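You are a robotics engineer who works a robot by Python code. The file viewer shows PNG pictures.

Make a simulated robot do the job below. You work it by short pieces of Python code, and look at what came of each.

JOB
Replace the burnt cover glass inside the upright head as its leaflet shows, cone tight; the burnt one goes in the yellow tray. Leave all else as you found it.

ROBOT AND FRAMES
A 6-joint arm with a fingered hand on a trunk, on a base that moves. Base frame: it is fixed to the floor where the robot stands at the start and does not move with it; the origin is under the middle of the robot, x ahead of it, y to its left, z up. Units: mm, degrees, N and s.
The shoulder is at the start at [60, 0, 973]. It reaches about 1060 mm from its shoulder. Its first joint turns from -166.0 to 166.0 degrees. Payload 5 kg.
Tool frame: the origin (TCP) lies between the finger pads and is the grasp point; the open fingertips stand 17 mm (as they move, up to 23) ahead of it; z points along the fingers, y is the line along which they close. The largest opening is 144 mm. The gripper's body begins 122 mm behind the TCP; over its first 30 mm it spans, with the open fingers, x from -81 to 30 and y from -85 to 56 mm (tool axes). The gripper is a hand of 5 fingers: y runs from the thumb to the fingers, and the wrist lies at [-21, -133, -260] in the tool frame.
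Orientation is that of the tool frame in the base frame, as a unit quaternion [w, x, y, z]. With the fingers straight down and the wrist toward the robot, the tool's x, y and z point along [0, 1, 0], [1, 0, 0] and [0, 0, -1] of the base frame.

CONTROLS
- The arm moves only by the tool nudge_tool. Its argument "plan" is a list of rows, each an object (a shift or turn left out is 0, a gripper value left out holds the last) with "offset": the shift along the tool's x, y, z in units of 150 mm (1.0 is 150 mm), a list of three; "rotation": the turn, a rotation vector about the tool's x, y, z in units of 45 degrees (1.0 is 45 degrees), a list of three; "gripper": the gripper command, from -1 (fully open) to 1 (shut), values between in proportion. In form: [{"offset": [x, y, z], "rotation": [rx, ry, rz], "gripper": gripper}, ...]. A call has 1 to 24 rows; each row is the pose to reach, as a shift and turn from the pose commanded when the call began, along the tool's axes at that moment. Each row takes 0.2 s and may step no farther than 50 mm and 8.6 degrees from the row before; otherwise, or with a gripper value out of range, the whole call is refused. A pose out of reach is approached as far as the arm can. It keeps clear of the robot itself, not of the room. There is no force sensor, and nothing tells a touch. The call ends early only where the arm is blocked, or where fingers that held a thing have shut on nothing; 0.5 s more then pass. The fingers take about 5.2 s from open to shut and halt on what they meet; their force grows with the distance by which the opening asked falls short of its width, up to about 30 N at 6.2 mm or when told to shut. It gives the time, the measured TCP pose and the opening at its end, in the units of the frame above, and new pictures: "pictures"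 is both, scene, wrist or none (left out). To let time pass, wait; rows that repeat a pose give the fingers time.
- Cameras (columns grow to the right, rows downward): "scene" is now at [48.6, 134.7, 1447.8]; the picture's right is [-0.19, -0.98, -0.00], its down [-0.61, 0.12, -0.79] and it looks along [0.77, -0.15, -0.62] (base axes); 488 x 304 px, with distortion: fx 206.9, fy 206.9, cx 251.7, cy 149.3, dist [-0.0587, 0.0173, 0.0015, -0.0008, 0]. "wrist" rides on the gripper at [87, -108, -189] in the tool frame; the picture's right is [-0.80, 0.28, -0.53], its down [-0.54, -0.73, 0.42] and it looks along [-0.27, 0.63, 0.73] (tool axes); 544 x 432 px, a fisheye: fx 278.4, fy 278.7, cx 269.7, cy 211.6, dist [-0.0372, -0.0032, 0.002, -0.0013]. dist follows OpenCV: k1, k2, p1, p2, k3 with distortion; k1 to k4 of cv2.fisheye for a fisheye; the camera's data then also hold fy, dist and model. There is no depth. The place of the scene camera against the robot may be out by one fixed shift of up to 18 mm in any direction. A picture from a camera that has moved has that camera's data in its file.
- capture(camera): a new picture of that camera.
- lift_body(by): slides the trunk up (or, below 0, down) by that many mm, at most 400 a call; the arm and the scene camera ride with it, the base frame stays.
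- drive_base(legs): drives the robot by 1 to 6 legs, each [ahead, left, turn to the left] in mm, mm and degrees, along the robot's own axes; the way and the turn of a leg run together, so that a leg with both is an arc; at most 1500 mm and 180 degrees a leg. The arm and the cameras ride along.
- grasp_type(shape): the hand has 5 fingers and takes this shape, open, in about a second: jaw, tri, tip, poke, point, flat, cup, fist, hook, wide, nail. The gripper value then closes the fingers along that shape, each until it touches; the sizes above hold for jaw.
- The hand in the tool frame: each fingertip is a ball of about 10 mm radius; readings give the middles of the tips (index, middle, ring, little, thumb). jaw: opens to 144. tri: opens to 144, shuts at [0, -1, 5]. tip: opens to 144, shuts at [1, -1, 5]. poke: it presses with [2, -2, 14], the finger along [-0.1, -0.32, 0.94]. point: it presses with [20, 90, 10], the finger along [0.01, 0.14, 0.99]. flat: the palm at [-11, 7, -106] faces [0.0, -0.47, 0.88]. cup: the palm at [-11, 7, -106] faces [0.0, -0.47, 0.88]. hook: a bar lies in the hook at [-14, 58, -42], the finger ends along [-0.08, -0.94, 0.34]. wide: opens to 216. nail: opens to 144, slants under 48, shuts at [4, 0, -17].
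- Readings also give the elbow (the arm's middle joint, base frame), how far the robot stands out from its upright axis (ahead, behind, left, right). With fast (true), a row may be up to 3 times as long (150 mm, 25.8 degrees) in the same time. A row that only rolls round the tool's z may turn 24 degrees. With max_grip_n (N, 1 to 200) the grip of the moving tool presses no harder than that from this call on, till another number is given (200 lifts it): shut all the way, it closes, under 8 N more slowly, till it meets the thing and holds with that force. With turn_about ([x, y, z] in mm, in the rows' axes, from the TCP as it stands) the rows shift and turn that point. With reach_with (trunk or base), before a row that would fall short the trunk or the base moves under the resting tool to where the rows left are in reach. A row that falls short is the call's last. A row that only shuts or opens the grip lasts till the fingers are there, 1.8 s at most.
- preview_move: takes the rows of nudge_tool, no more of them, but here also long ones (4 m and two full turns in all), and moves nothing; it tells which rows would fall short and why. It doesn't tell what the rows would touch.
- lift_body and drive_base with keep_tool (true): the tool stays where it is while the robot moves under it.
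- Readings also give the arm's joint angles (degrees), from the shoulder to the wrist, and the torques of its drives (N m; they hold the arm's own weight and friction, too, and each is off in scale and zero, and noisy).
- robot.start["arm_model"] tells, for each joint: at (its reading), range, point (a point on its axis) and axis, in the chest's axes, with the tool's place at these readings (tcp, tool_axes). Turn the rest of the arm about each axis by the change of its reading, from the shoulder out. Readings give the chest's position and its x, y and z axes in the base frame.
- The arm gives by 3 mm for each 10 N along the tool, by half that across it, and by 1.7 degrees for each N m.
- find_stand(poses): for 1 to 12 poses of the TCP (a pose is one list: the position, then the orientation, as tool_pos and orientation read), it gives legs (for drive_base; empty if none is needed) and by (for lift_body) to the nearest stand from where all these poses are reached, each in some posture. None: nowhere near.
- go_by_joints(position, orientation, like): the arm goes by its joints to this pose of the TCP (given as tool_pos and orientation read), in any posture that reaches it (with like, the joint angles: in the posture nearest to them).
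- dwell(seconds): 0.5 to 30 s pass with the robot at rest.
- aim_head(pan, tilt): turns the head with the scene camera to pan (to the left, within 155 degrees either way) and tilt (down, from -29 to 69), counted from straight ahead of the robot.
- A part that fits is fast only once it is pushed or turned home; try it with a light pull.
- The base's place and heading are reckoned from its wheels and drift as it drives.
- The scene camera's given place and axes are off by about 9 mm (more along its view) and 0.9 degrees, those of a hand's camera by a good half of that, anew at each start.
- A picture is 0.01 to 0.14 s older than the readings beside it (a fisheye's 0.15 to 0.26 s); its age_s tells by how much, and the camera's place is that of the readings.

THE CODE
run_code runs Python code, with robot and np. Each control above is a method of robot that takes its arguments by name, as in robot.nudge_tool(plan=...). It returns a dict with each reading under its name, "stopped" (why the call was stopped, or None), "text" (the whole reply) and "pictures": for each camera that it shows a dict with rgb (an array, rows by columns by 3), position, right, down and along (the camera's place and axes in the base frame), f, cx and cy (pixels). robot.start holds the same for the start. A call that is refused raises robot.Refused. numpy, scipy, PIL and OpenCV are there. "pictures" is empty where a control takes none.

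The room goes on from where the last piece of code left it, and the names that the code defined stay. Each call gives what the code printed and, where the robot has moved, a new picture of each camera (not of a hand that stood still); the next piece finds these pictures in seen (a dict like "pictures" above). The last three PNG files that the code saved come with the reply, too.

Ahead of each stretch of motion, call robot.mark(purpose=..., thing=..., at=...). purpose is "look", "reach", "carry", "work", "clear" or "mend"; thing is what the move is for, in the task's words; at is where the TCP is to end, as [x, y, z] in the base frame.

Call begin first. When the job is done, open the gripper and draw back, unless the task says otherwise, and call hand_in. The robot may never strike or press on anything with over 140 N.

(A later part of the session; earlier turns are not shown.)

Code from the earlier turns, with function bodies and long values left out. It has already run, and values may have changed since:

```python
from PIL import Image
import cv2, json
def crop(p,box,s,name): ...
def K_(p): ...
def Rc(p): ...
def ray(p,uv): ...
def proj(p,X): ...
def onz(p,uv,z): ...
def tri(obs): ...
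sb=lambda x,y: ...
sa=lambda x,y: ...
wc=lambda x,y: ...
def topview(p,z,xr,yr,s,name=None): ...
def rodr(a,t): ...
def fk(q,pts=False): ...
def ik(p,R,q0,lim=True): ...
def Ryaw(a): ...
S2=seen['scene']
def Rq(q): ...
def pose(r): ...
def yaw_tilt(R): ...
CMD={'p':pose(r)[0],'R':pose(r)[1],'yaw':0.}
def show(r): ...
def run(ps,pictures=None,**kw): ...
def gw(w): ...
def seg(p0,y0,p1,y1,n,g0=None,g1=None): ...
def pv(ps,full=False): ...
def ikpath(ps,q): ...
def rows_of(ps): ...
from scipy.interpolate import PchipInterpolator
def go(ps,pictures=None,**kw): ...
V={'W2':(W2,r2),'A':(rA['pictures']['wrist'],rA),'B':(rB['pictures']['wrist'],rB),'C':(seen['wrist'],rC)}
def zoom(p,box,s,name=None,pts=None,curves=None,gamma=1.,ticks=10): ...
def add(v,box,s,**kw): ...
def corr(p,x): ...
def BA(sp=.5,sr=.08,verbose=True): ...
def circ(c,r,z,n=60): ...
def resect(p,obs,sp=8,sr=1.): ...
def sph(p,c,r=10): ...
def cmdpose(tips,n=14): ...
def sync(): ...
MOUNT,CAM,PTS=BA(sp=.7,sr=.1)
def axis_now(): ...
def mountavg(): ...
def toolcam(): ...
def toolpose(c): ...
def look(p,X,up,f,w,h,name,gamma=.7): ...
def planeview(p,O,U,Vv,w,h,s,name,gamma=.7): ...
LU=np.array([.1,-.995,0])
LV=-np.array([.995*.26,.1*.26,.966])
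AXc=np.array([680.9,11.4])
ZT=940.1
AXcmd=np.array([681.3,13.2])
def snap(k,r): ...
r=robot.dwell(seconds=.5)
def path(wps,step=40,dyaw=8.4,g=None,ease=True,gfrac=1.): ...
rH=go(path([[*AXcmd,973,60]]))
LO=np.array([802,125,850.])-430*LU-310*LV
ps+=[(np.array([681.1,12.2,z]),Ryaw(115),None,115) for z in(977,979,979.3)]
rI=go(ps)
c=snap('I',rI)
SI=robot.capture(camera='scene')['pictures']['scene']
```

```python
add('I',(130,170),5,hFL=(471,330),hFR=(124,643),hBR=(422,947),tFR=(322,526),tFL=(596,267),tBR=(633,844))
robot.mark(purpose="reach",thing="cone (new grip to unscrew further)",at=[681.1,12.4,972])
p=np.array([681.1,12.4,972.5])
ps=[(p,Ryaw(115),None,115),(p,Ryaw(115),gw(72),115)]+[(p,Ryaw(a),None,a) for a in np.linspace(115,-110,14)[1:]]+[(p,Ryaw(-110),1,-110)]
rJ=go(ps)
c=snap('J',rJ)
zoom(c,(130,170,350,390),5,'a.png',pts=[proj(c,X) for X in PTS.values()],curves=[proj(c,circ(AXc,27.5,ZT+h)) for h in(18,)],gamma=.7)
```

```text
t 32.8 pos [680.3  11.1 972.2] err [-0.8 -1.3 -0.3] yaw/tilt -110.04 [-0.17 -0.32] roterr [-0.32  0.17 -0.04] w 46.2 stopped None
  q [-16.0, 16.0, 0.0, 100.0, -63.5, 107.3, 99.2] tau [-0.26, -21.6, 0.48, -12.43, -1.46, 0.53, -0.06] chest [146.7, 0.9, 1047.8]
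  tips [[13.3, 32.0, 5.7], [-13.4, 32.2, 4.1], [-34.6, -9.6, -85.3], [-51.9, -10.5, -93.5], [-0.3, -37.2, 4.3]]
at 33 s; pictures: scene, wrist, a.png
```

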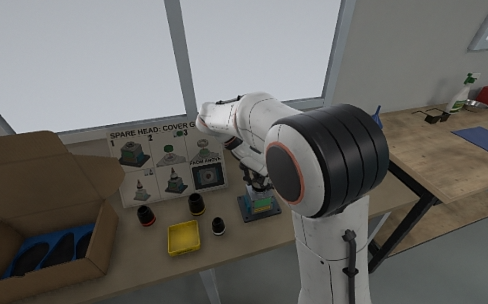

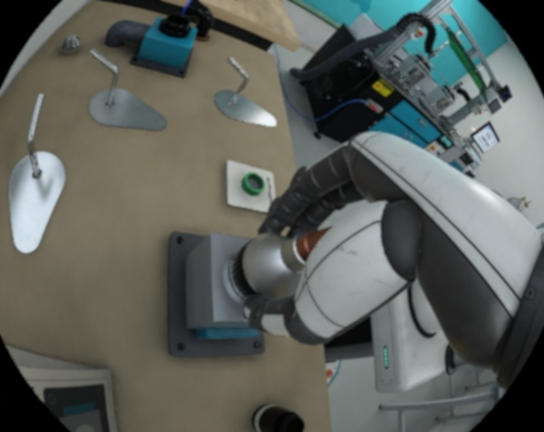

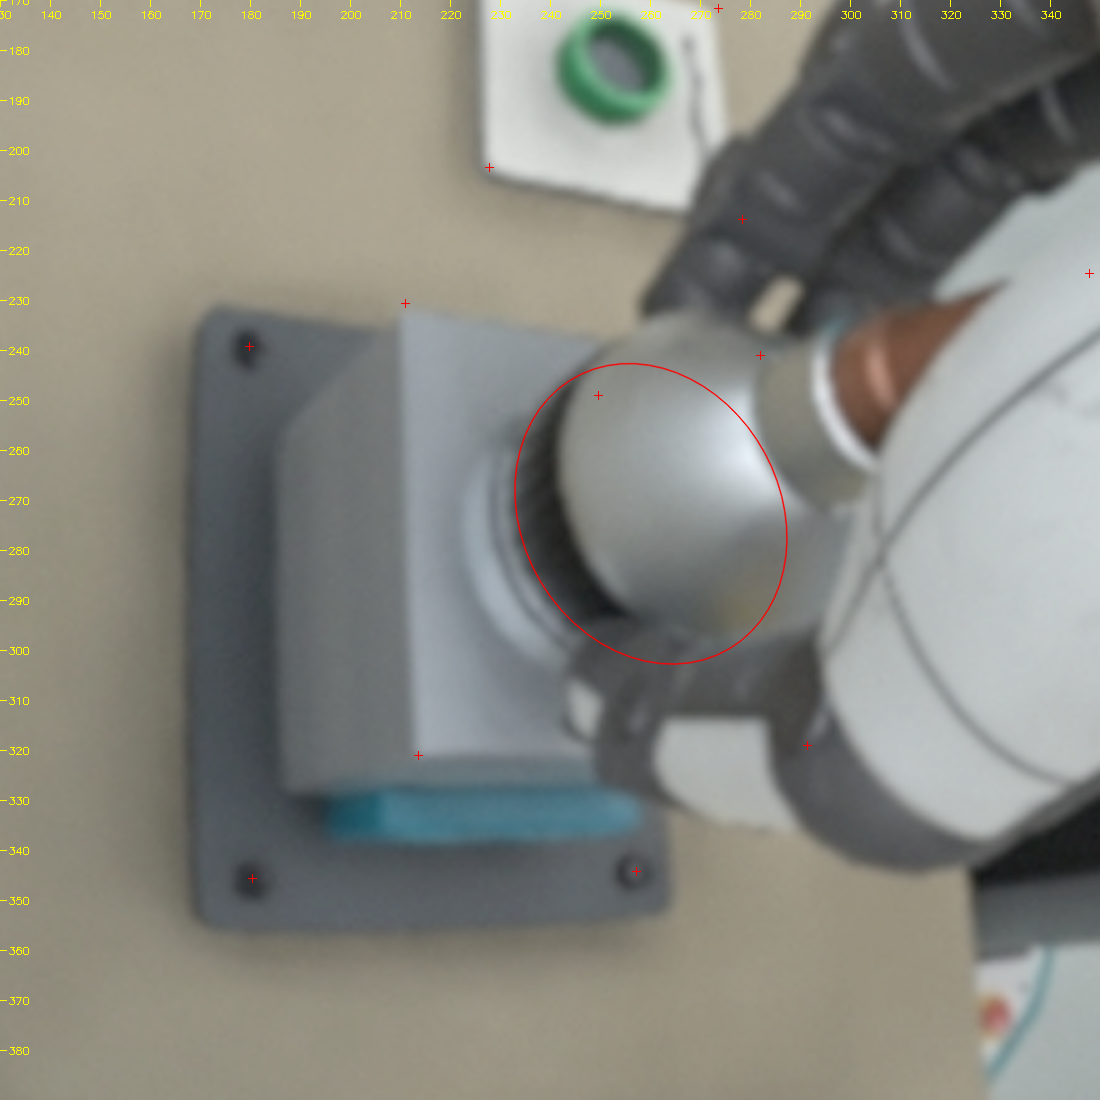

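```python
add('J',(130,170),5,hBR=(247,349),hBL=(252,882),hFL=(632,873),tBR=(403,307),tBL=(417,757),pBL=(484,172))
robot.mark(purpose="work",thing="cone (unscrew it)",at=[681.1,12.4,976.5])
for a in (-40,35,112):
    rK=go(path([[681.1,12.0,976.5 if a<0 else 977,a]]))
    if rK['tool_pos'][2]>CMD['p'][2]-1.6:break
c=snap('K',rK)
zoom(c,(130,170,350,390),5,'a.png',pts=[proj(c,X) for X in PTS.values()],curves=[proj(c,circ(AXc,27.5,ZT+h)) for h in(18,)],gamma=.7)
```

```text
t 35.0 pos [681.7  12.4 973.6] err [ 0.6  0.4 -2.9] yaw/tilt -39.95 [-0.21 -0.1 ] roterr [-0.1   0.21  0.05] w 44.6 stopped None
  q [-12.5, -7.5, 0.0, 127.1, -56.6, 52.2, 66.0] tau [-0.57, -16.81, 0.53, -17.49, -1.62, -0.27, -0.11] chest [146.8, 0.6, 1047.7]
  tips [[13.1, 33.0, 5.8], [-13.4, 32.2, 4.1], [-36.1, -5.9, -92.8], [-53.0, -7.4, -99.9], [1.3, -35.5, 4.8]]
t 37.4 pos [680.7  13.  974.5] err [-0.4  1.  -2.5] yaw/tilt 35.08 [0.15 0.05] roterr [ 0.05 -0.15  0.08] w 43.4 stopped None
  q [12.5, -4.7, 0.0, 124.3, 29.6, 48.3, -87.8] tau [1.0, -18.29, 0.72, -18.36, 1.53, 0.3, 0.0] chest [147.0, 0.6, 1047.7]
  tips [[13.0, 33.3, 6.2], [-13.5, 33.2, 6.1], [-36.1, -5.9, -92.8], [-53.0, -7.4, -99.9], [0.3, -36.7, 4.0]]
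t 39.8 pos [680.4  13.1 975. ] err [-0.7  1.1 -2. ] yaw/tilt 112.26 [-0.04  0.22] roterr [0.23 0.04 0.26] w 43.1 stopped None
  q [11.1, 20.8, 0.0, 92.8, -4.0, 108.0, -164.6] tau [1.69, -27.54, 0.64, -15.48, 0.94, 2.83, 0.28] chest [147.3, 1.2, 1048.2]
  tips [[13.0, 33.3, 6.2], [-13.5, 33.2, 6.1], [-36.1, -5.9, -92.8], [-53.0, -7.4, -99.9], [-1.0, -36.1, 3.6]]
at 40 s; pictures: scene, wrist, a.png
```

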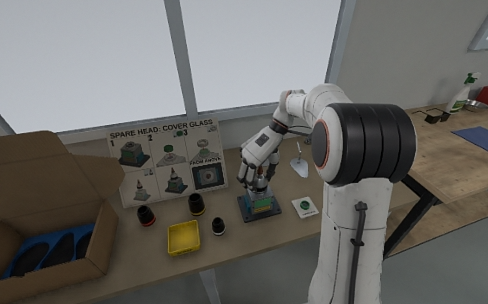

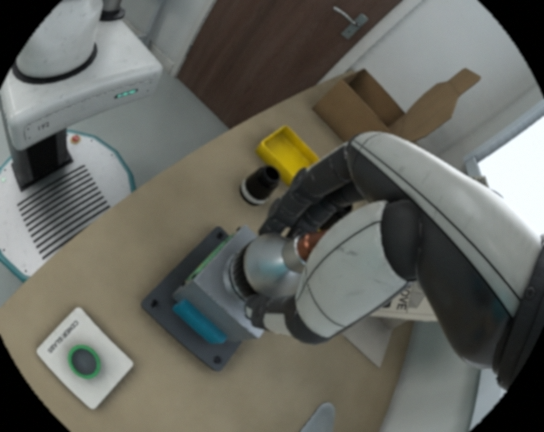

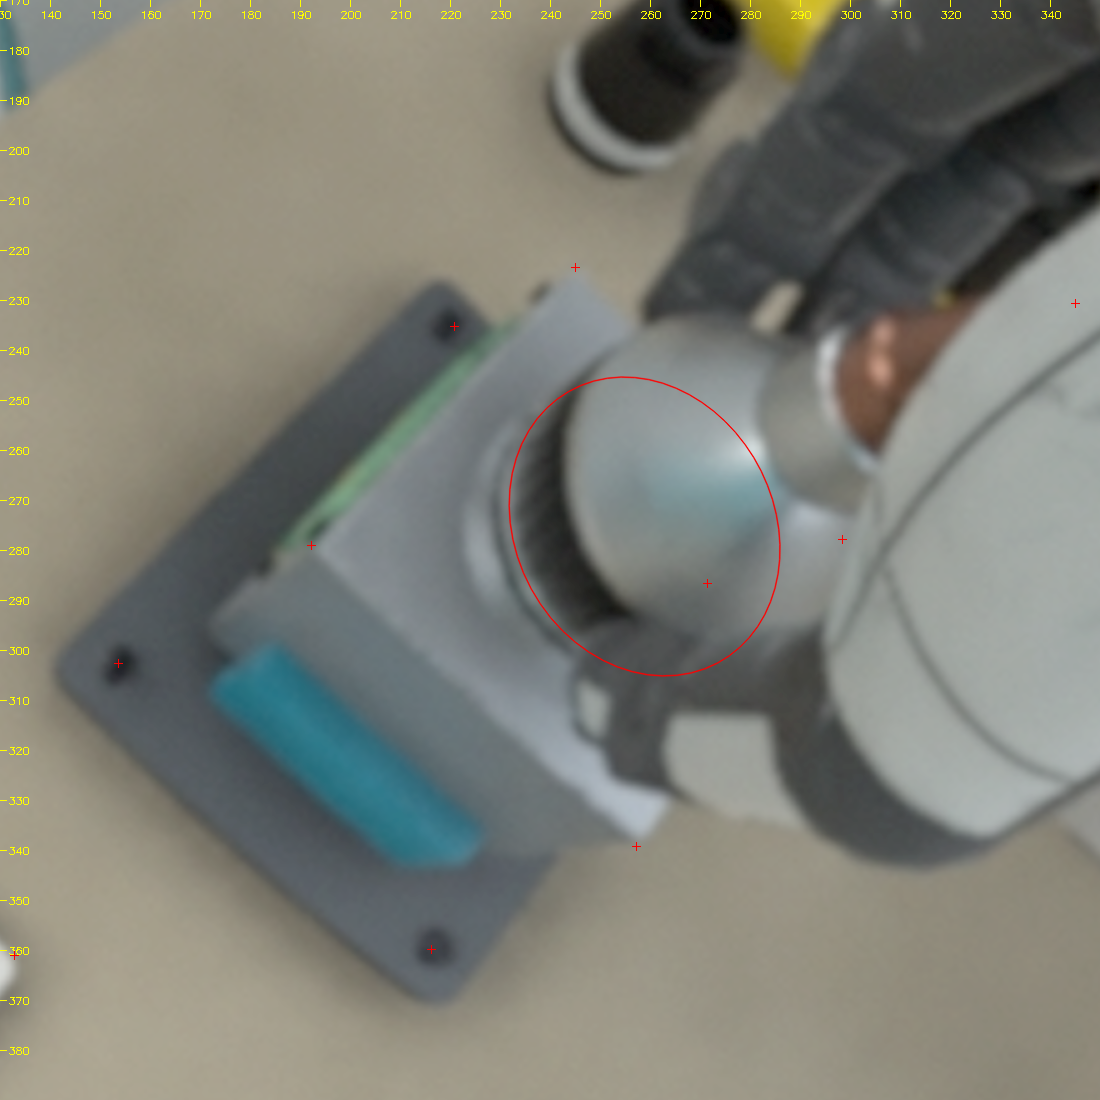

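```python
add('K',(130,170),5,hFL=(447,326),hFR=(120,665),hBR=(435,947),tFR=(316,547),tFL=(577,267),tBR=(641,840))
robot.mark(purpose="work",thing="cone (light pull)",at=[681.1,12,982])
rL=go(path([[681.1,11.8,982,112]],step=3))
```

```text
t 40.6 pos [681.1  12.2 976.5] err [ 0.   0.4 -5.5] yaw/tilt 112.15 [-0.29  0.29] roterr [0.29 0.29 0.15] w 43.0 stopped None
  q [11.1, 20.9, 0.0, 92.7, -4.2, 108.3, -164.5] tau [2.05, -30.69, 0.66, -17.34, 1.43, 3.57, 0.39] chest [147.6, 1.1, 1048.1]
  tips [[13.0, 33.3, 6.2], [-13.5, 33.2, 6.1], [-36.1, -5.9, -92.8], [-53.0, -7.4, -99.9], [-1.0, -36.1, 3.6]]
at 41 s; pictures: scene, wrist
```

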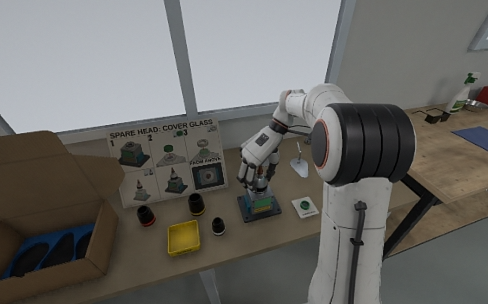

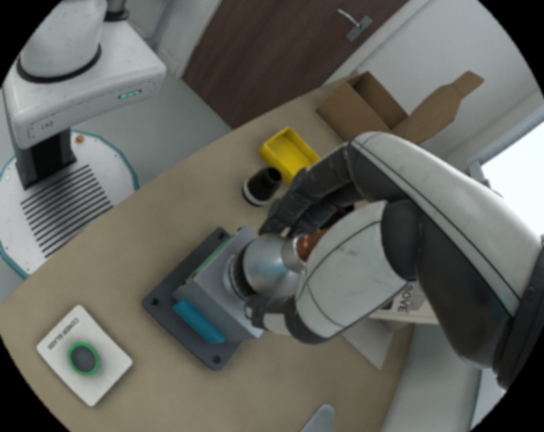

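```python
robot.mark(purpose="reach",thing="cone (new grip to unscrew further)",at=[681.1,12.4,974.5])
p=np.array([681.1,12.6,974.5])
ps=[(p,Ryaw(112),None,112),(p,Ryaw(112),gw(72),112)]+[(p,Ryaw(a),None,a) for a in np.linspace(112,-170,16)[1:]]+[(p,Ryaw(-170),1,-170)]
rM=go(ps)
robot.mark(purpose="work",thing="cone (unscrew it)",at=[681.1,12.4,981])
for a,z in ((-120,979.5),(-65,980),(10,981),(60,981.5),(112,982)):
    rN=go(path([[681.1,12.2,z,a]]))
    if rN['tool_pos'][2]>CMD['p'][2]-1.8:break
c=snap('N',rN)
zoom(c,(130,170,350,390),5,'a.png',pts=[proj(c,X) for X in PTS.values()],curves=[proj(c,circ(AXc,27.5,ZT+h)) for h in(18,)],gamma=.7)
```

```text
t 48.0 pos [680.7  10.3 974.4] err [-0.4 -2.3 -0.1] yaw/tilt -170.18 [ 0. -0.] roterr [ 0.    0.   -0.18] w 44.7 stopped None
  q [-5.0, 28.9, 0.0, 81.1, -54.1, 136.1, 124.2] tau [-0.66, -26.87, 0.68, -12.78, -0.1, 1.32, 0.0] chest [146.9, 0.9, 1048.2]
  tips [[12.4, 30.8, 6.2], [-12.6, 32.3, 6.5], [-34.3, -9.9, -87.7], [-50.8, -9.7, -95.7], [0.5, -36.4, 4.3]]
t 50.0 pos [681.7  11.1 975.4] err [ 0.6 -1.1 -4.1] yaw/tilt -119.91 [-0.33  0.09] roterr [0.09 0.33 0.09] w 43.0 stopped None
  q [-14.4, 18.7, 0.0, 95.6, -63.0, 114.2, 101.4] tau [-2.15, -28.06, 0.6, -16.08, -1.74, 2.04, -0.18] chest [147.7, 1.0, 1048.1]
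  tips [[12.4, 30.8, 6.2], [-12.6, 32.3, 6.5], [-36.1, -5.9, -93.0], [-52.6, -7.2, -99.8], [1.9, -36.9, 4.8]]
t 51.7 pos [682.5  13.1 976.2] err [ 1.4  0.9 -3.8] yaw/tilt -65.04 [-0.37 -0.43] roterr [-0.43  0.37 -0.04] w 42.2 stopped None
  q [-17.1, 0.6, 0.0, 118.4, -63.0, 74.4, 81.9] tau [-0.73, -21.2, 0.58, -16.33, -2.17, 0.97, -0.28] chest [147.3, 1.1, 1048.2]
  tips [[12.4, 30.8, 6.2], [-12.6, 32.3, 6.5], [-36.1, -5.9, -93.0], [-52.6, -7.2, -99.8], [1.1, -37.0, 4.0]]
t 54.2 pos [679.9  11.9 975.7] err [-1.2 -0.3 -5.3] yaw/tilt 10.14 [ 0.03 -0.32] roterr [-0.32 -0.03  0.14] w 43.3 stopped None
  q [5.3, -11.2, 0.0, 130.3, 12.7, 30.4, -38.8] tau [2.94, -18.33, 0.59, -19.96, -0.1, -1.57, -0.3] chest [147.2, 1.4, 1048.2]
  tips [[13.3, 33.6, 5.4], [-13.6, 34.3, 6.0], [-36.1, -5.9, -93.0], [-52.6, -7.2, -99.8], [3.4, -35.0, 3.9]]
t 55.9 pos [679.4  12.2 975.9] err [-1.7  0.  -5.6] yaw/tilt 59.87 [0.17 0.19] roterr [ 0.19 -0.17 -0.13] w 43.4 stopped None
  q [15.2, 3.5, 0.0, 115.1, 24.2, 69.0, -116.3] tau [0.47, -23.68, 0.58, -19.29, 2.83, 1.78, 0.16] chest [147.0, 0.8, 1048.2]
  tips [[12.6, 31.5, 5.8], [-13.0, 32.9, 5.7], [-36.1, -5.9, -93.0], [-52.6, -7.2, -99.8], [1.0, -35.5, 4.0]]
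t 57.6 pos [680.   12.4 977.5] err [-1.1  0.2 -4.5] yaw/tilt 112.01 [-0.02  0.11] roterr [0.11 0.02 0.01] w 42.5 stopped None
  q [11.1, 20.5, 0.0, 92.9, -4.0, 107.8, -164.2] tau [0.91, -29.32, 0.65, -17.48, 1.91, 3.06, 0.18] chest [147.3, 0.9, 1048.2]
  tips [[12.6, 31.5, 5.8], [-13.0, 32.9, 5.7], [-36.1, -5.9, -93.0], [-52.6, -7.2, -99.8], [2.1, -36.3, 4.2]]
at 58 s; pictures: scene, wrist, a.png
```

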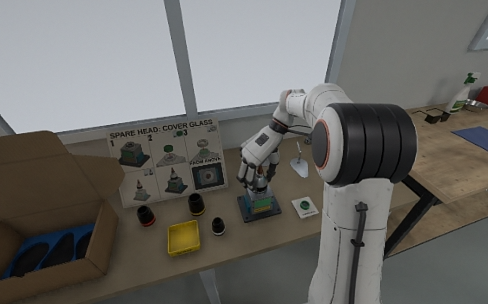

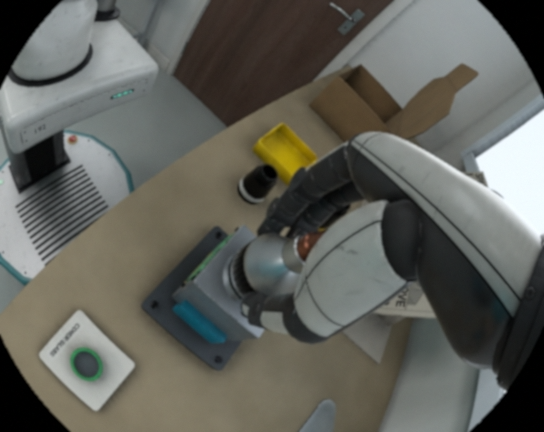

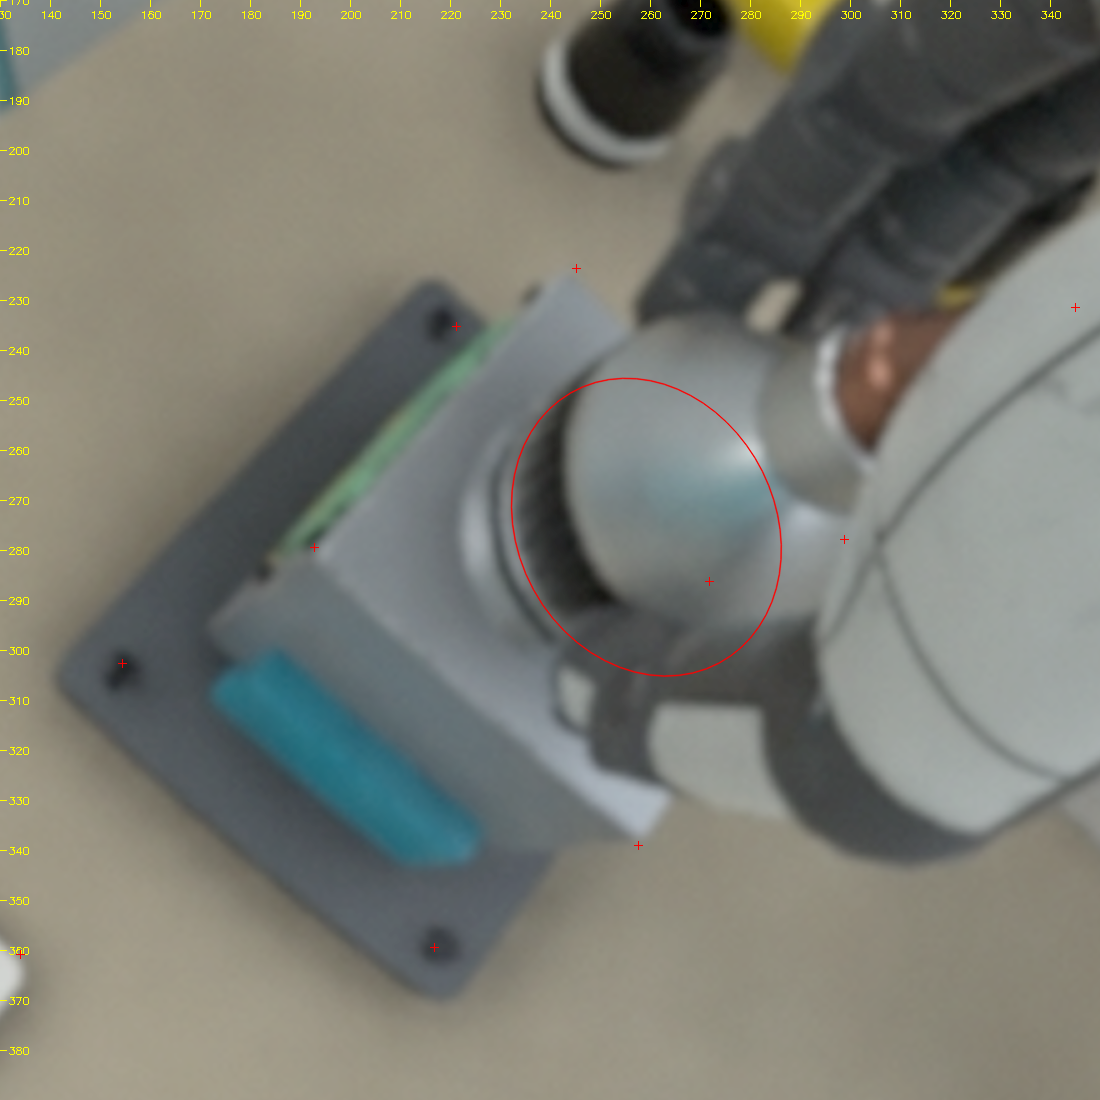

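```python
add('N',(130,170),5,hFL=(442,323),hFR=(121,672),hBR=(440,945),tFR=(314,555),tFL=(569,268),tBR=(642,839))
MOUNT,CAM,PTS=BA(sp=.8,sr=.15)
print(axis_now())
for k in CAM:
    p,R=toolpose(CAM[k]);print(k,p,yaw_tilt(R),pose(V[k][1])[0])
AXc=axis_now()[:2];ZT=axis_now()[2]
def unroll(c,ctr,r,z0,z1,s=10,half=60):
    d=c['position'][:2]-ctr;a0=np.arctan2(d[1],d[0]);a=a0+np.radians(np.arange(-half,half,.5));z=np.arange(z1,z0,-1/s)
    A,Z=np.meshgrid(a,z);X=np.c_[ctr[0]+r*np.cos(A.ravel()),ctr[1]+r*np.sin(A.ravel()),Z.ravel()]
    uv=proj(c,X).reshape(*A.shape,2).astype(np.float32);return cv2.remap(c['rgb'],uv[...,0],uv[...,1],cv2.INTER_CUBIC)
ims=[]
for k in 'EGHIJKN':
    im=unroll(CAM[k],AXc,27.5,ZT-5,ZT+55,half=45);im=(255*(im/255.)**.6).astype(np.uint8).copy();cv2.putText(im,k,(5,20),0,.7,(255,255,0));ims.append(im)
im=np.hstack(ims).copy()
for h in range(0,55,10):cv2.putText(im,str(h),(0,(55-h)*10),0,.4,(255,255,0));im[(55-h)*10,::6]=(255,255,0)
Image.fromarray(im).save('a.png')
```

```text
cost 69.2328014513719 mount [ 0.78  2.01 -0.69  0.13 -0.55  0.12] +- [2.02 1.64 2.67 0.15 0.15 0.17]
A [ 0.07 -0.02 -0.63  0.04 -0.05 -0.03]
B [-0.02 -0.26  1.33  0.13 -0.05  0.02]
C [-0.36  0.3   0.59 -0.01 -0.23 -0.29]
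D [-0.    0.79  0.02 -0.12 -0.05 -0.1 ]
E [ 0.68 -0.23 -0.24  0.08 -0.02 -0.02]
G [ 0.17  0.32  0.19  0.   -0.03 -0.02]
H [-0.01  0.12 -0.11 -0.08 -0.09  0.18]
I [-0.   -0.26 -0.34  0.09  0.01 -0.14]
J [-0.32 -0.2  -0.2   0.12  0.03 -0.06]
K [-0.31  0.02 -0.31 -0.05  0.13  0.14]
N [ 0.18 -0.41 -0.04 -0.2   0.39  0.77]
hFL [627.06  69.23 854.34] [0.62 0.69 3.94] {'A': [-0.1, 0.2], 'B': [0.6, 0.2], 'G': [-0.0, -0.2], 'H': [0.0, -0.2], 'I': [0.1, -0.3], 'J': [0.5, -0.4], 'K': [0.7, -0.0], 'N': [0.7, 0.7]}
hFR [640.92 -55.69 854.93] [0.49 0.49 3.94] {'A': [0.5, 0.0], 'B': [-0.0, -0.1], 'D': [-0.1, 0.5], 'E': [-0.5, -0.1], 'H': [-0.3, -0.3], 'I': [-0.2, 0.4], 'K': [0.1, -0.1], 'N': [0.2, -0.5]}
hBR [735.83 -45.6  854.97] [0.54 0.51 3.94] {'A': [0.2, -0.1], 'B': [0.0, -0.2], 'C': [-0.1, 0.6], 'D': [0.1, 0.1], 'E': [0.0, -0.1], 'G': [0.1, 0.2], 'H': [-0.2, 0.7], 'I': [0.3, -0.1], 'J': [-0.2, 0.1], 'K': [-0.1, 0.0], 'N': [-0.3, 0.3]}
tip [ 681.43   11.43 1060.41] [0.47 0.48 3.68] {'A': [-0.0, -0.1], 'B': [0.1, 0.0], 'C': [-0.1, 0.0]}
tFL [637.42  48.58 939.07] [0.51 0.6  3.75] {'A': [-0.6, -0.6], 'B': [0.3, -0.3], 'H': [-0.1, 0.1], 'I': [0.1, -0.0], 'K': [-0.2, 0.0], 'N': [0.1, -0.0]}
tFR [646.7  -33.34 939.25] [0.42 0.41 3.75] {'A': [-0.0, 0.4], 'B': [-0.4, -0.1], 'C': [-0.0, -0.3], 'D': [-0.4, 0.4], 'E': [0.1, 0.1], 'H': [0.7, -0.0], 'I': [-0.3, 0.1], 'K': [-0.1, -0.3], 'N': [-0.1, -0.9]}
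tBR [725.22 -24.77 939.21] [0.46 0.44 3.74] {'A': [-0.1, -0.2], 'B': [0.2, 0.1], 'C': [0.0, 0.2], 'D': [0.1, -0.3], 'E': [0.4, 0.1], 'G': [0.0, 0.2], 'I': [0.0, -0.2], 'J': [-0.1, 0.0], 'K': [-0.1, 0.5], 'N': [-0.2, 0.4]}
pBL [ 674.77 -118.43  848.8 ] [0.63 0.65 3.97] {'A': [0.2, 0.1], 'B': [-0.3, -0.0], 'C': [0.3, -0.3], 'D': [0.3, 0.6], 'G': [-0.0, -0.4], 'J': [0.2, -0.0]}
pBR [ 682.68 -197.46  848.97] [0.91 0.93 3.97] {'A': [-0.5, -0.0], 'B': [-0.1, 0.4], 'C': [-0.5, 0.2], 'D': [-0.6, -0.7]}
pFR [ 597.43 -207.04  848.92] [0.96 0.98 3.97] {'A': [0.0, 0.0], 'C': [-0.1, -0.0], 'D': [0.1, -0.0]}
pFL [ 589.63 -127.26  848.96] [0.75 0.76 3.97] {'A': [0.2, 0.1], 'C': [-0.1, 0.1], 'D': [0.1, -0.1], 'G': [-0.1, 0.2]}
hBL [722.66  79.36 854.72] [0.65 0.69 3.94] {'B': [-0.2, -0.1], 'C': [0.1, -0.2], 'D': [0.3, -0.3], 'G': [-0.1, 0.1], 'J': [-0.2, -0.1]}
tBL [716.67  57.11 939.12] [0.56 0.54 3.76] {'B': [-0.1, -0.2], 'C': [0.2, -0.2], 'G': [0.1, -0.1], 'J': [-0.1, 0.2]}
[681.5   11.9  939.16]
A [ 531.95 -233.01 1131.01] (np.float64(-10.65), array([0.07, 0.2 ])) [ 531.8 -232.4 1132.2]
B [ 695.65 -108.08 1095.28] (np.float64(-54.8), array([0.37, 0.22])) [ 696.1 -108.  1097.1]
C [ 698.95    2.95 1085.49] (np.float64(-109.8), array([0.41, 0.12])) [ 697.7    4.6 1085.3]
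D [ 680.54    7.7  1014.07] (np.float64(-170.2), array([-0.05, -0.11])) [ 681.8    8.8 1014.1]
E [680.07   8.97 971.29] (np.float64(144.96), array([ 0.  , -0.08])) [679.    9.  970.9]
G [681.1   10.58 971.33] (np.float64(-120.12), array([-0.3 ,  0.01])) [682.1  12.  970.9]
H [681.41  13.02 972.33] (np.float64(59.85), array([0.3 , 0.08])) [681.8  14.4 972.7]
I [680.42  11.74 974.  ] (np.float64(115.16), array([-0.23,  0.18])) [680.4  11.4 972.3]
J [680.44  11.45 972.81] (np.float64(-109.92), array([-0.24, -0.5 ])) [680.3  11.1 972.2]
K [680.81  12.24 975.59] (np.float64(111.98), array([-0.04,  0.31])) [680.4  13.1 975. ]
N [681.12  12.14 976.69] (np.float64(111.19), array([-0.23,  0.22])) [680.   12.4 977.5]
at 58 s; pictures: a.png
```

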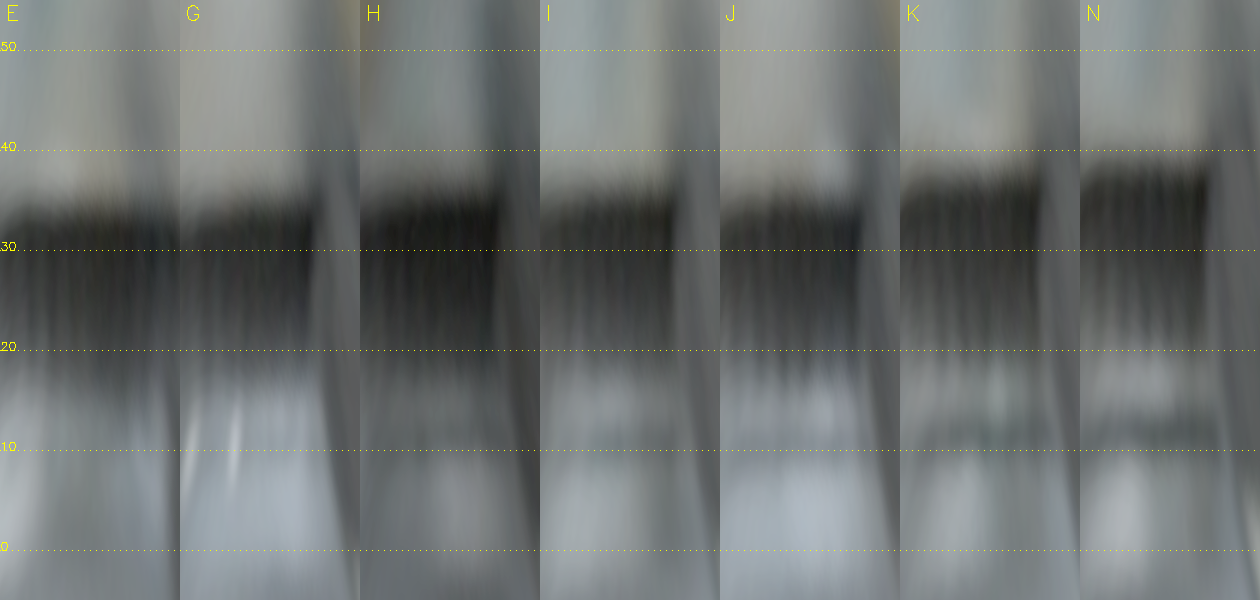

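```python
robot.mark(purpose="reach",thing="cone (new grip to unscrew further)",at=[681.4,13,975.5])
p=np.array([681.5,13.2,975.5])
ps=[(p,Ryaw(112),None,112),(p,Ryaw(112),gw(72),112)]+[(p,Ryaw(a),None,a) for a in np.linspace(112,-213,18)[1:]]+[(p,Ryaw(-213),1,-213)]
rM=go(ps)
robot.mark(purpose="work",thing="cone (unscrew it)",at=[681.4,12.6,982])
for a,z in ((-125,980.5),(50,981.5),(112,982)):
    rO=go(path([[681.4,12.6,z,a]]))
    if rO['tool_pos'][2]>CMD['p'][2]-1.8:break
c=snap('O',rO)
zoom(c,(130,170,350,390),5,'a.png',pts=[proj(c,X) for X in PTS.values()],curves=[proj(c,circ(AXc,27.5,ZT+h)) for h in(18,)],gamma=.7)
```

```text
t 65.4 pos [679.7  11.8 974.8] err [-1.8 -1.4 -0.7] yaw/tilt 147.23 [-0.15 -0.21] roterr [-0.21  0.15  0.23] w 44.2 stopped None
  q [4.3, 28.1, 0.0, 82.3, -28.8, 128.5, 161.6] tau [-0.11, -26.67, 0.53, -12.9, 0.85, 2.0, 0.08] chest [146.9, 0.9, 1048.2]
  tips [[12.6, 31.5, 5.8], [-12.4, 32.5, 5.6], [-35.2, -10.4, -86.0], [-50.6, -11.0, -95.6], [-0.2, -35.7, 3.8]]
t 68.2 pos [682.   12.1 976.8] err [ 0.6 -0.5 -3.7] yaw/tilt -125.02 [-0.11  0.03] roterr [ 0.03  0.11 -0.02] w 42.3 stopped None
  q [-13.8, 20.1, 0.0, 93.7, -62.8, 117.3, 103.5] tau [-0.63, -28.38, 0.61, -16.81, -2.41, 1.22, 0.02] chest [147.3, 1.1, 1048.2]
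  tips [[13.2, 30.4, 6.4], [-12.4, 32.6, 5.9], [-35.7, -6.1, -93.0], [-51.6, -7.5, -100.2], [1.8, -37.0, 3.8]]
t 73.3 pos [679.8  12.4 980.6] err [-1.6 -0.2 -0.9] yaw/tilt 50.01 [-0.22  0.08] roterr [0.08 0.22 0.01] w 42.8 stopped None
  q [14.7, 0.0, 0.0, 118.4, 26.6, 61.7, -105.4] tau [-0.17, -17.95, 0.6, -15.73, 2.04, 0.9, 0.0] chest [146.8, 0.7, 1047.8]
  tips [[11.2, 31.8, 6.1], [-14.2, 31.5, 5.8], [-35.7, -6.1, -93.0], [-51.6, -7.5, -100.2], [3.2, -35.9, 3.5]]
at 73 s; pictures: scene, wrist, a.png
```

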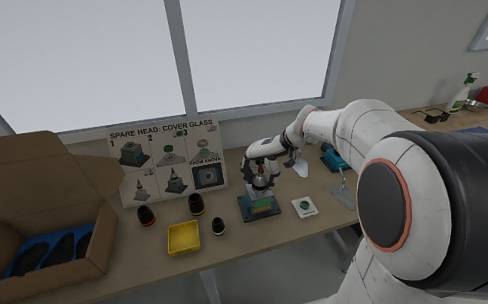

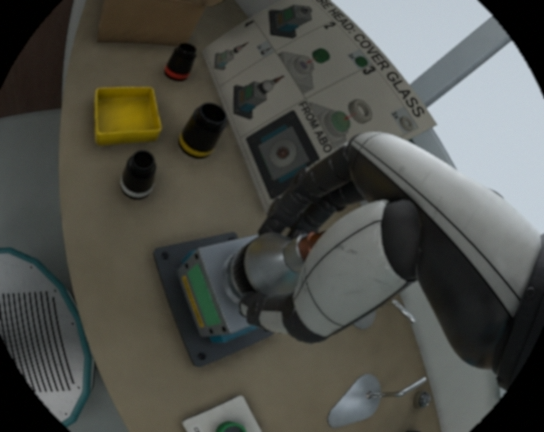

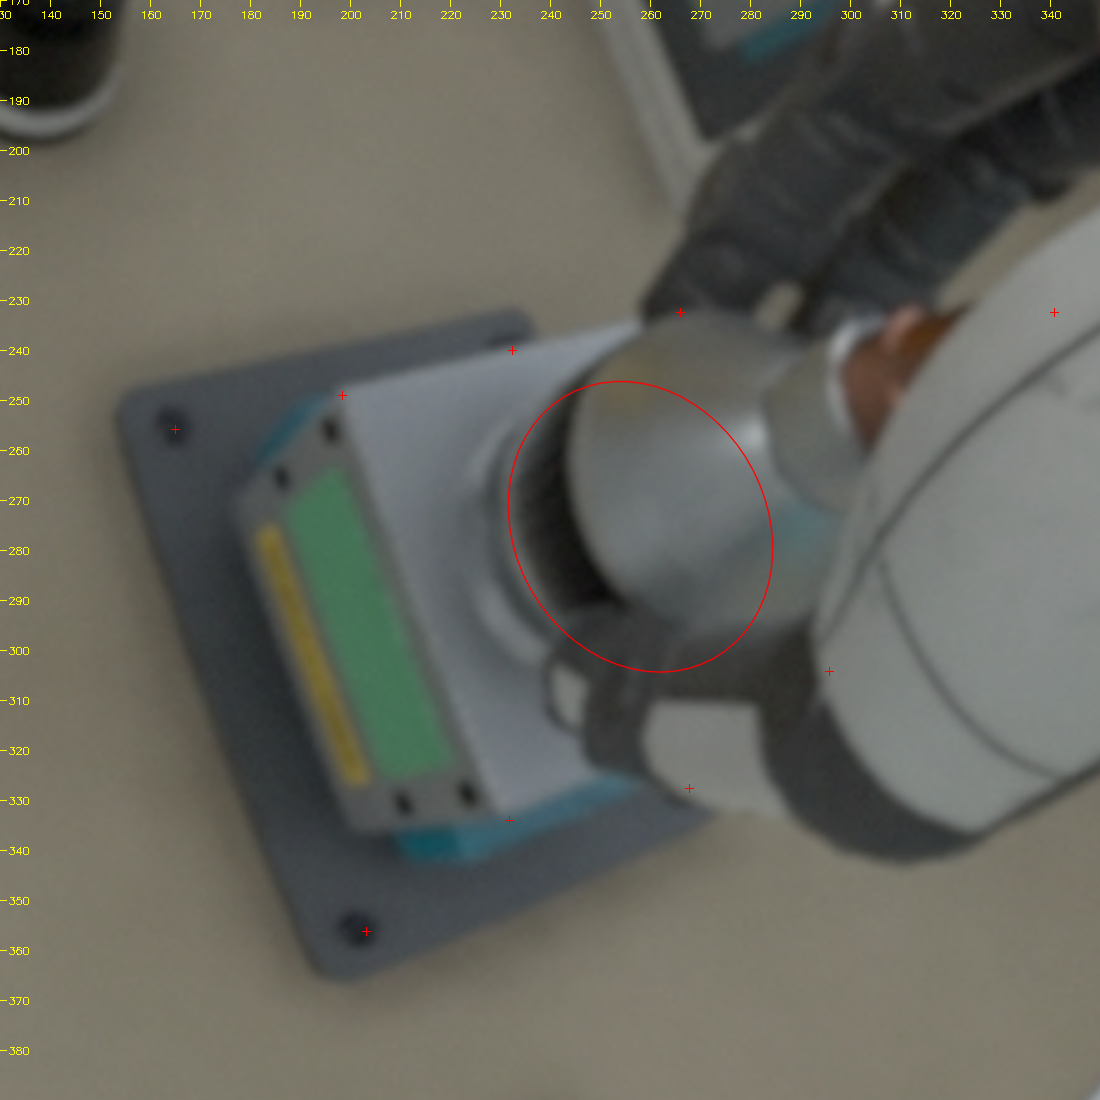

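```python
add('O',(130,170),5,hFL=(172,425),hFR=(358,929),tFL=(341,387),tFR=(504,815))
robot.mark(purpose="carry",thing="cone (lift it off)",at=[681.4,12.4,1030])
rP=go(path([[681.6,12.4,993,50]],step=5,ease=False))
if rP['tool_pos'][2]>990:
    rP=go(path([[681.6,12.4,1032,50]],step=10))
c=snap('P',rP)
zoom(c,(130,170,350,390),5,'a.png',pts=[proj(c,X) for X in PTS.values()],gamma=.7)
SP=robot.capture(camera='scene')['pictures']['scene']
zoom(SP,(215,130,325,240),9,'b.png',gamma=.6)
```

```text
t 74.9 pos [682.1  12.2 991.5] err [ 0.5 -0.2 -1.5] yaw/tilt 50.01 [-0.22  0.08] roterr [0.08 0.22 0.01] w 42.8 stopped None
  q [14.6, -0.4, 0.0, 117.2, 25.3, 63.1, -104.4] tau [-0.96, -17.13, 0.67, -16.39, 2.06, 0.79, 0.03] chest [146.9, 0.7, 1047.7]
  tips [[11.2, 31.8, 6.1], [-14.2, 31.5, 5.8], [-35.7, -6.1, -93.0], [-51.6, -7.5, -100.2], [3.2, -35.9, 3.5]]
t 76.4 pos [ 682.3   12.  1032.8] err [ 0.7 -0.4  0.8] yaw/tilt 50.01 [-0.22  0.08] roterr [0.08 0.22 0.01] w 42.8 stopped None
  q [14.7, -2.7, 0.0, 113.6, 21.0, 68.5, -101.6] tau [-0.3, -16.55, 0.6, -16.9, 2.16, 0.74, 0.03] chest [146.9, 0.7, 1047.7]
  tips [[11.2, 31.8, 6.1], [-14.2, 31.5, 5.8], [-35.7, -6.1, -93.0], [-51.6, -7.5, -100.2], [3.2, -35.9, 3.5]]
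at 76 s; pictures: scene, wrist, a.png, b.png
```

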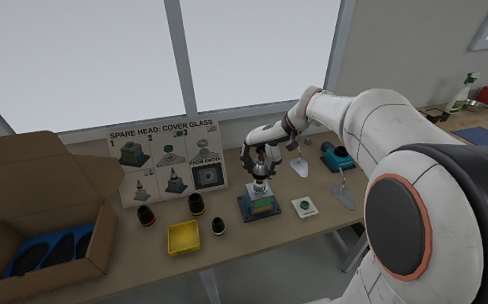

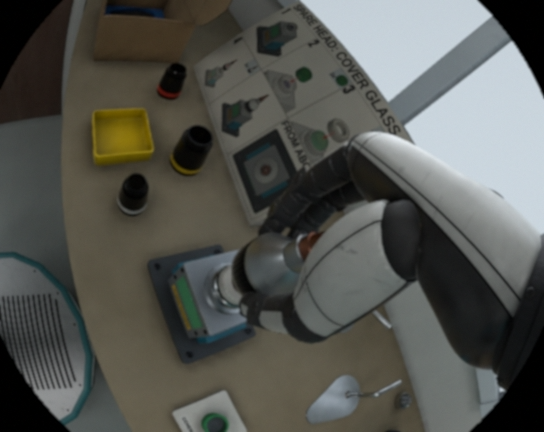

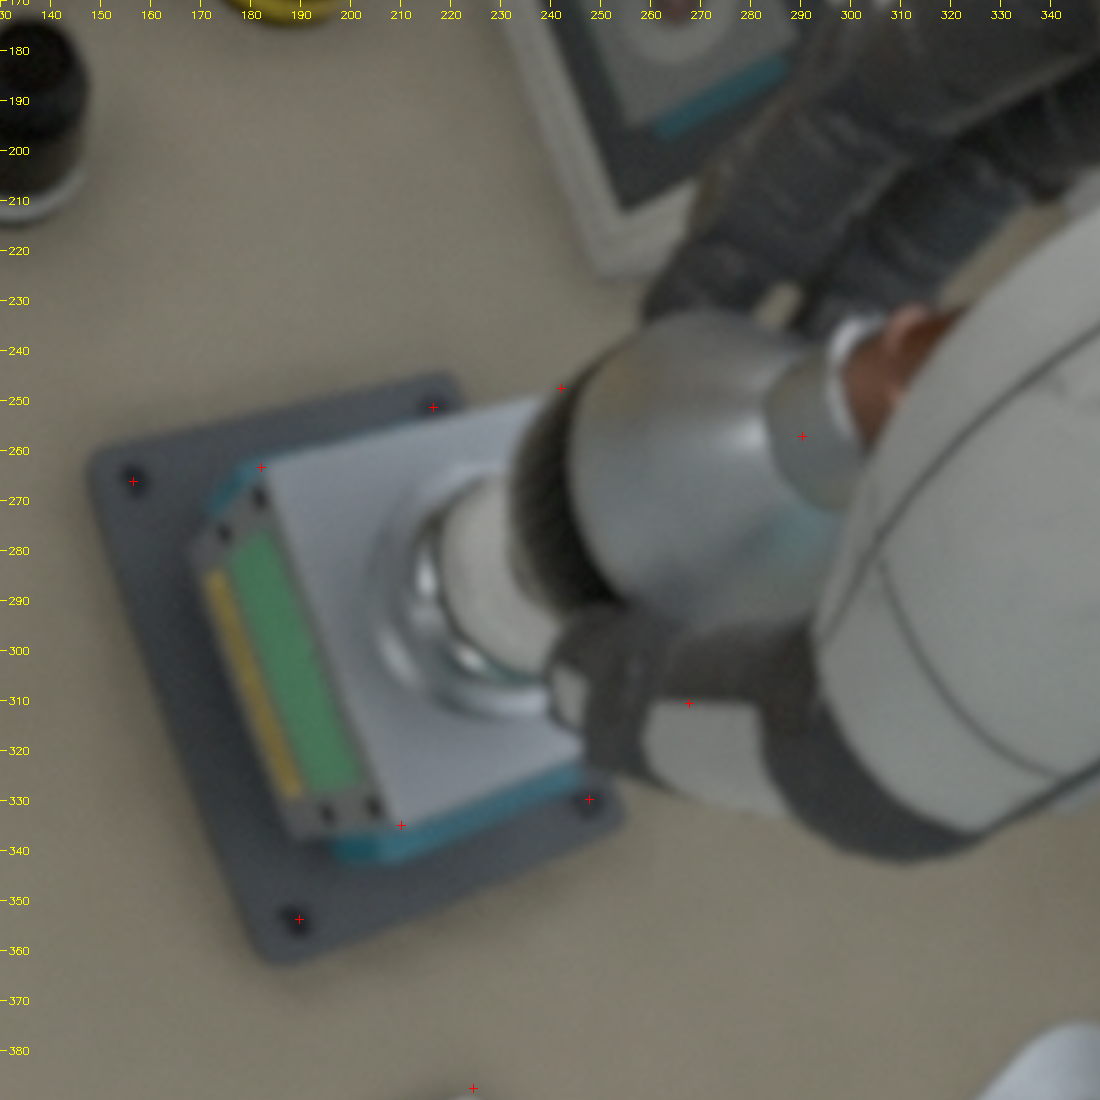

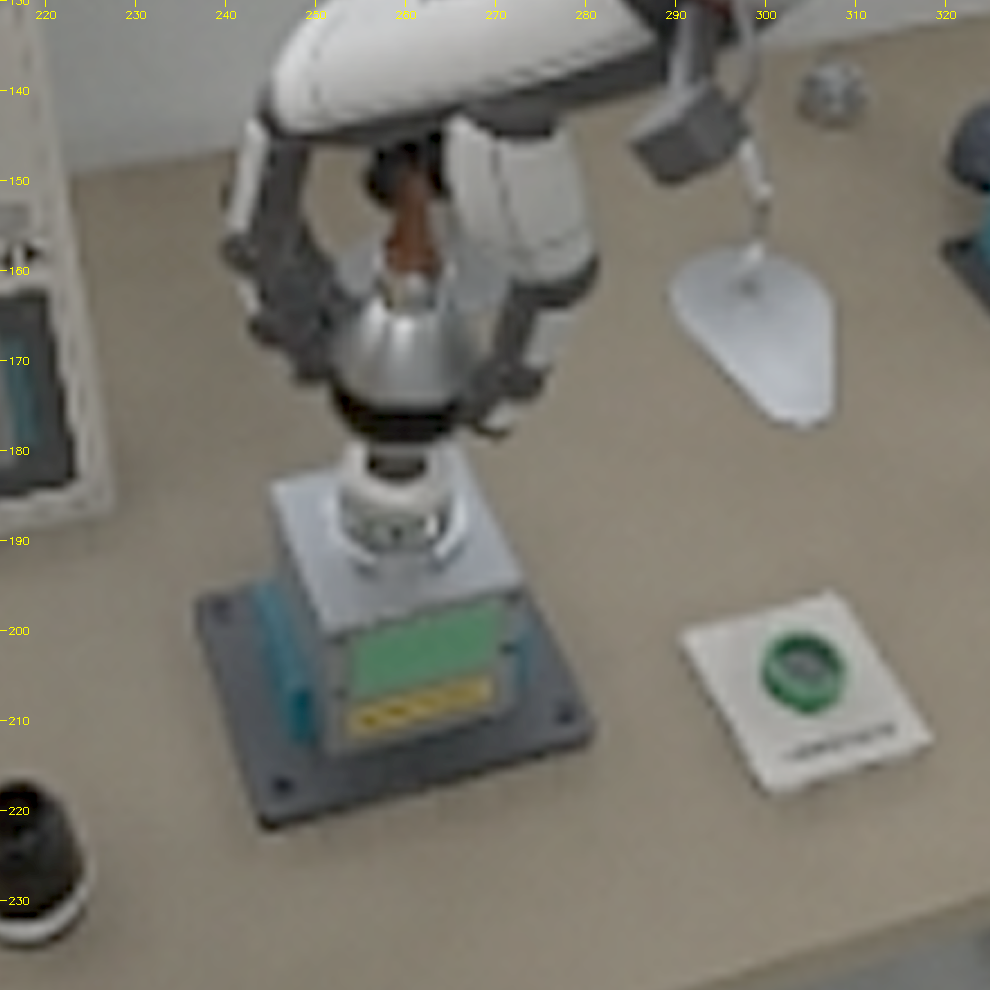

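```python
add('P',(130,170),5,hFL=(134,481),hFR=(295,920),hBR=(587,801),hBL=(432,407),tFL=(265,466),tFR=(398,827))
MOUNT,CAM,PTS=BA(sp=.8,sr=.15,verbose=False);print(MOUNT,axis_now(),PTS['pBL'],PTS['hFL'])
AXc=axis_now()[:2];ZT=axis_now()[2]
def gridtop(c,z,xr,yr,s,st=50):
    im=(255*(topview(c,z,xr,yr,s)/255.)**.7).astype(np.uint8).copy()
    for x in range(xr[0],xr[1]+1,st):
        k=int((xr[1]-x)*s);im[k:k+1,::4]=(255,255,0);cv2.putText(im,str(x),(0,k),0,.4,(255,255,255))
    for y in range(yr[0],yr[1]+1,st):
        k=int((yr[1]-y)*s);im[::4,k:k+1]=(255,255,0);cv2.putText(im,str(y),(k,12),0,.4,(255,255,255))
    return im
Image.fromarray(gridtop(CAM['C'],845,(500,1000),(-450,250),1.7)).save('a.png')
Image.fromarray(gridtop(CAM['P'],845,(450,950),(-250,500),1.7)).save('b.png')
zoom(CAM['P'],(70,80,230,230),7,'c.png',gamma=.7)
```

```text
[ 0.72  2.1  -0.78  0.14 -0.53  0.1 ] [681.49  12.01 939.09] [ 674.67 -118.41  848.64] [627.06  69.39 854.21]
at 76 s; pictures: a.png, b.png, c.png
```

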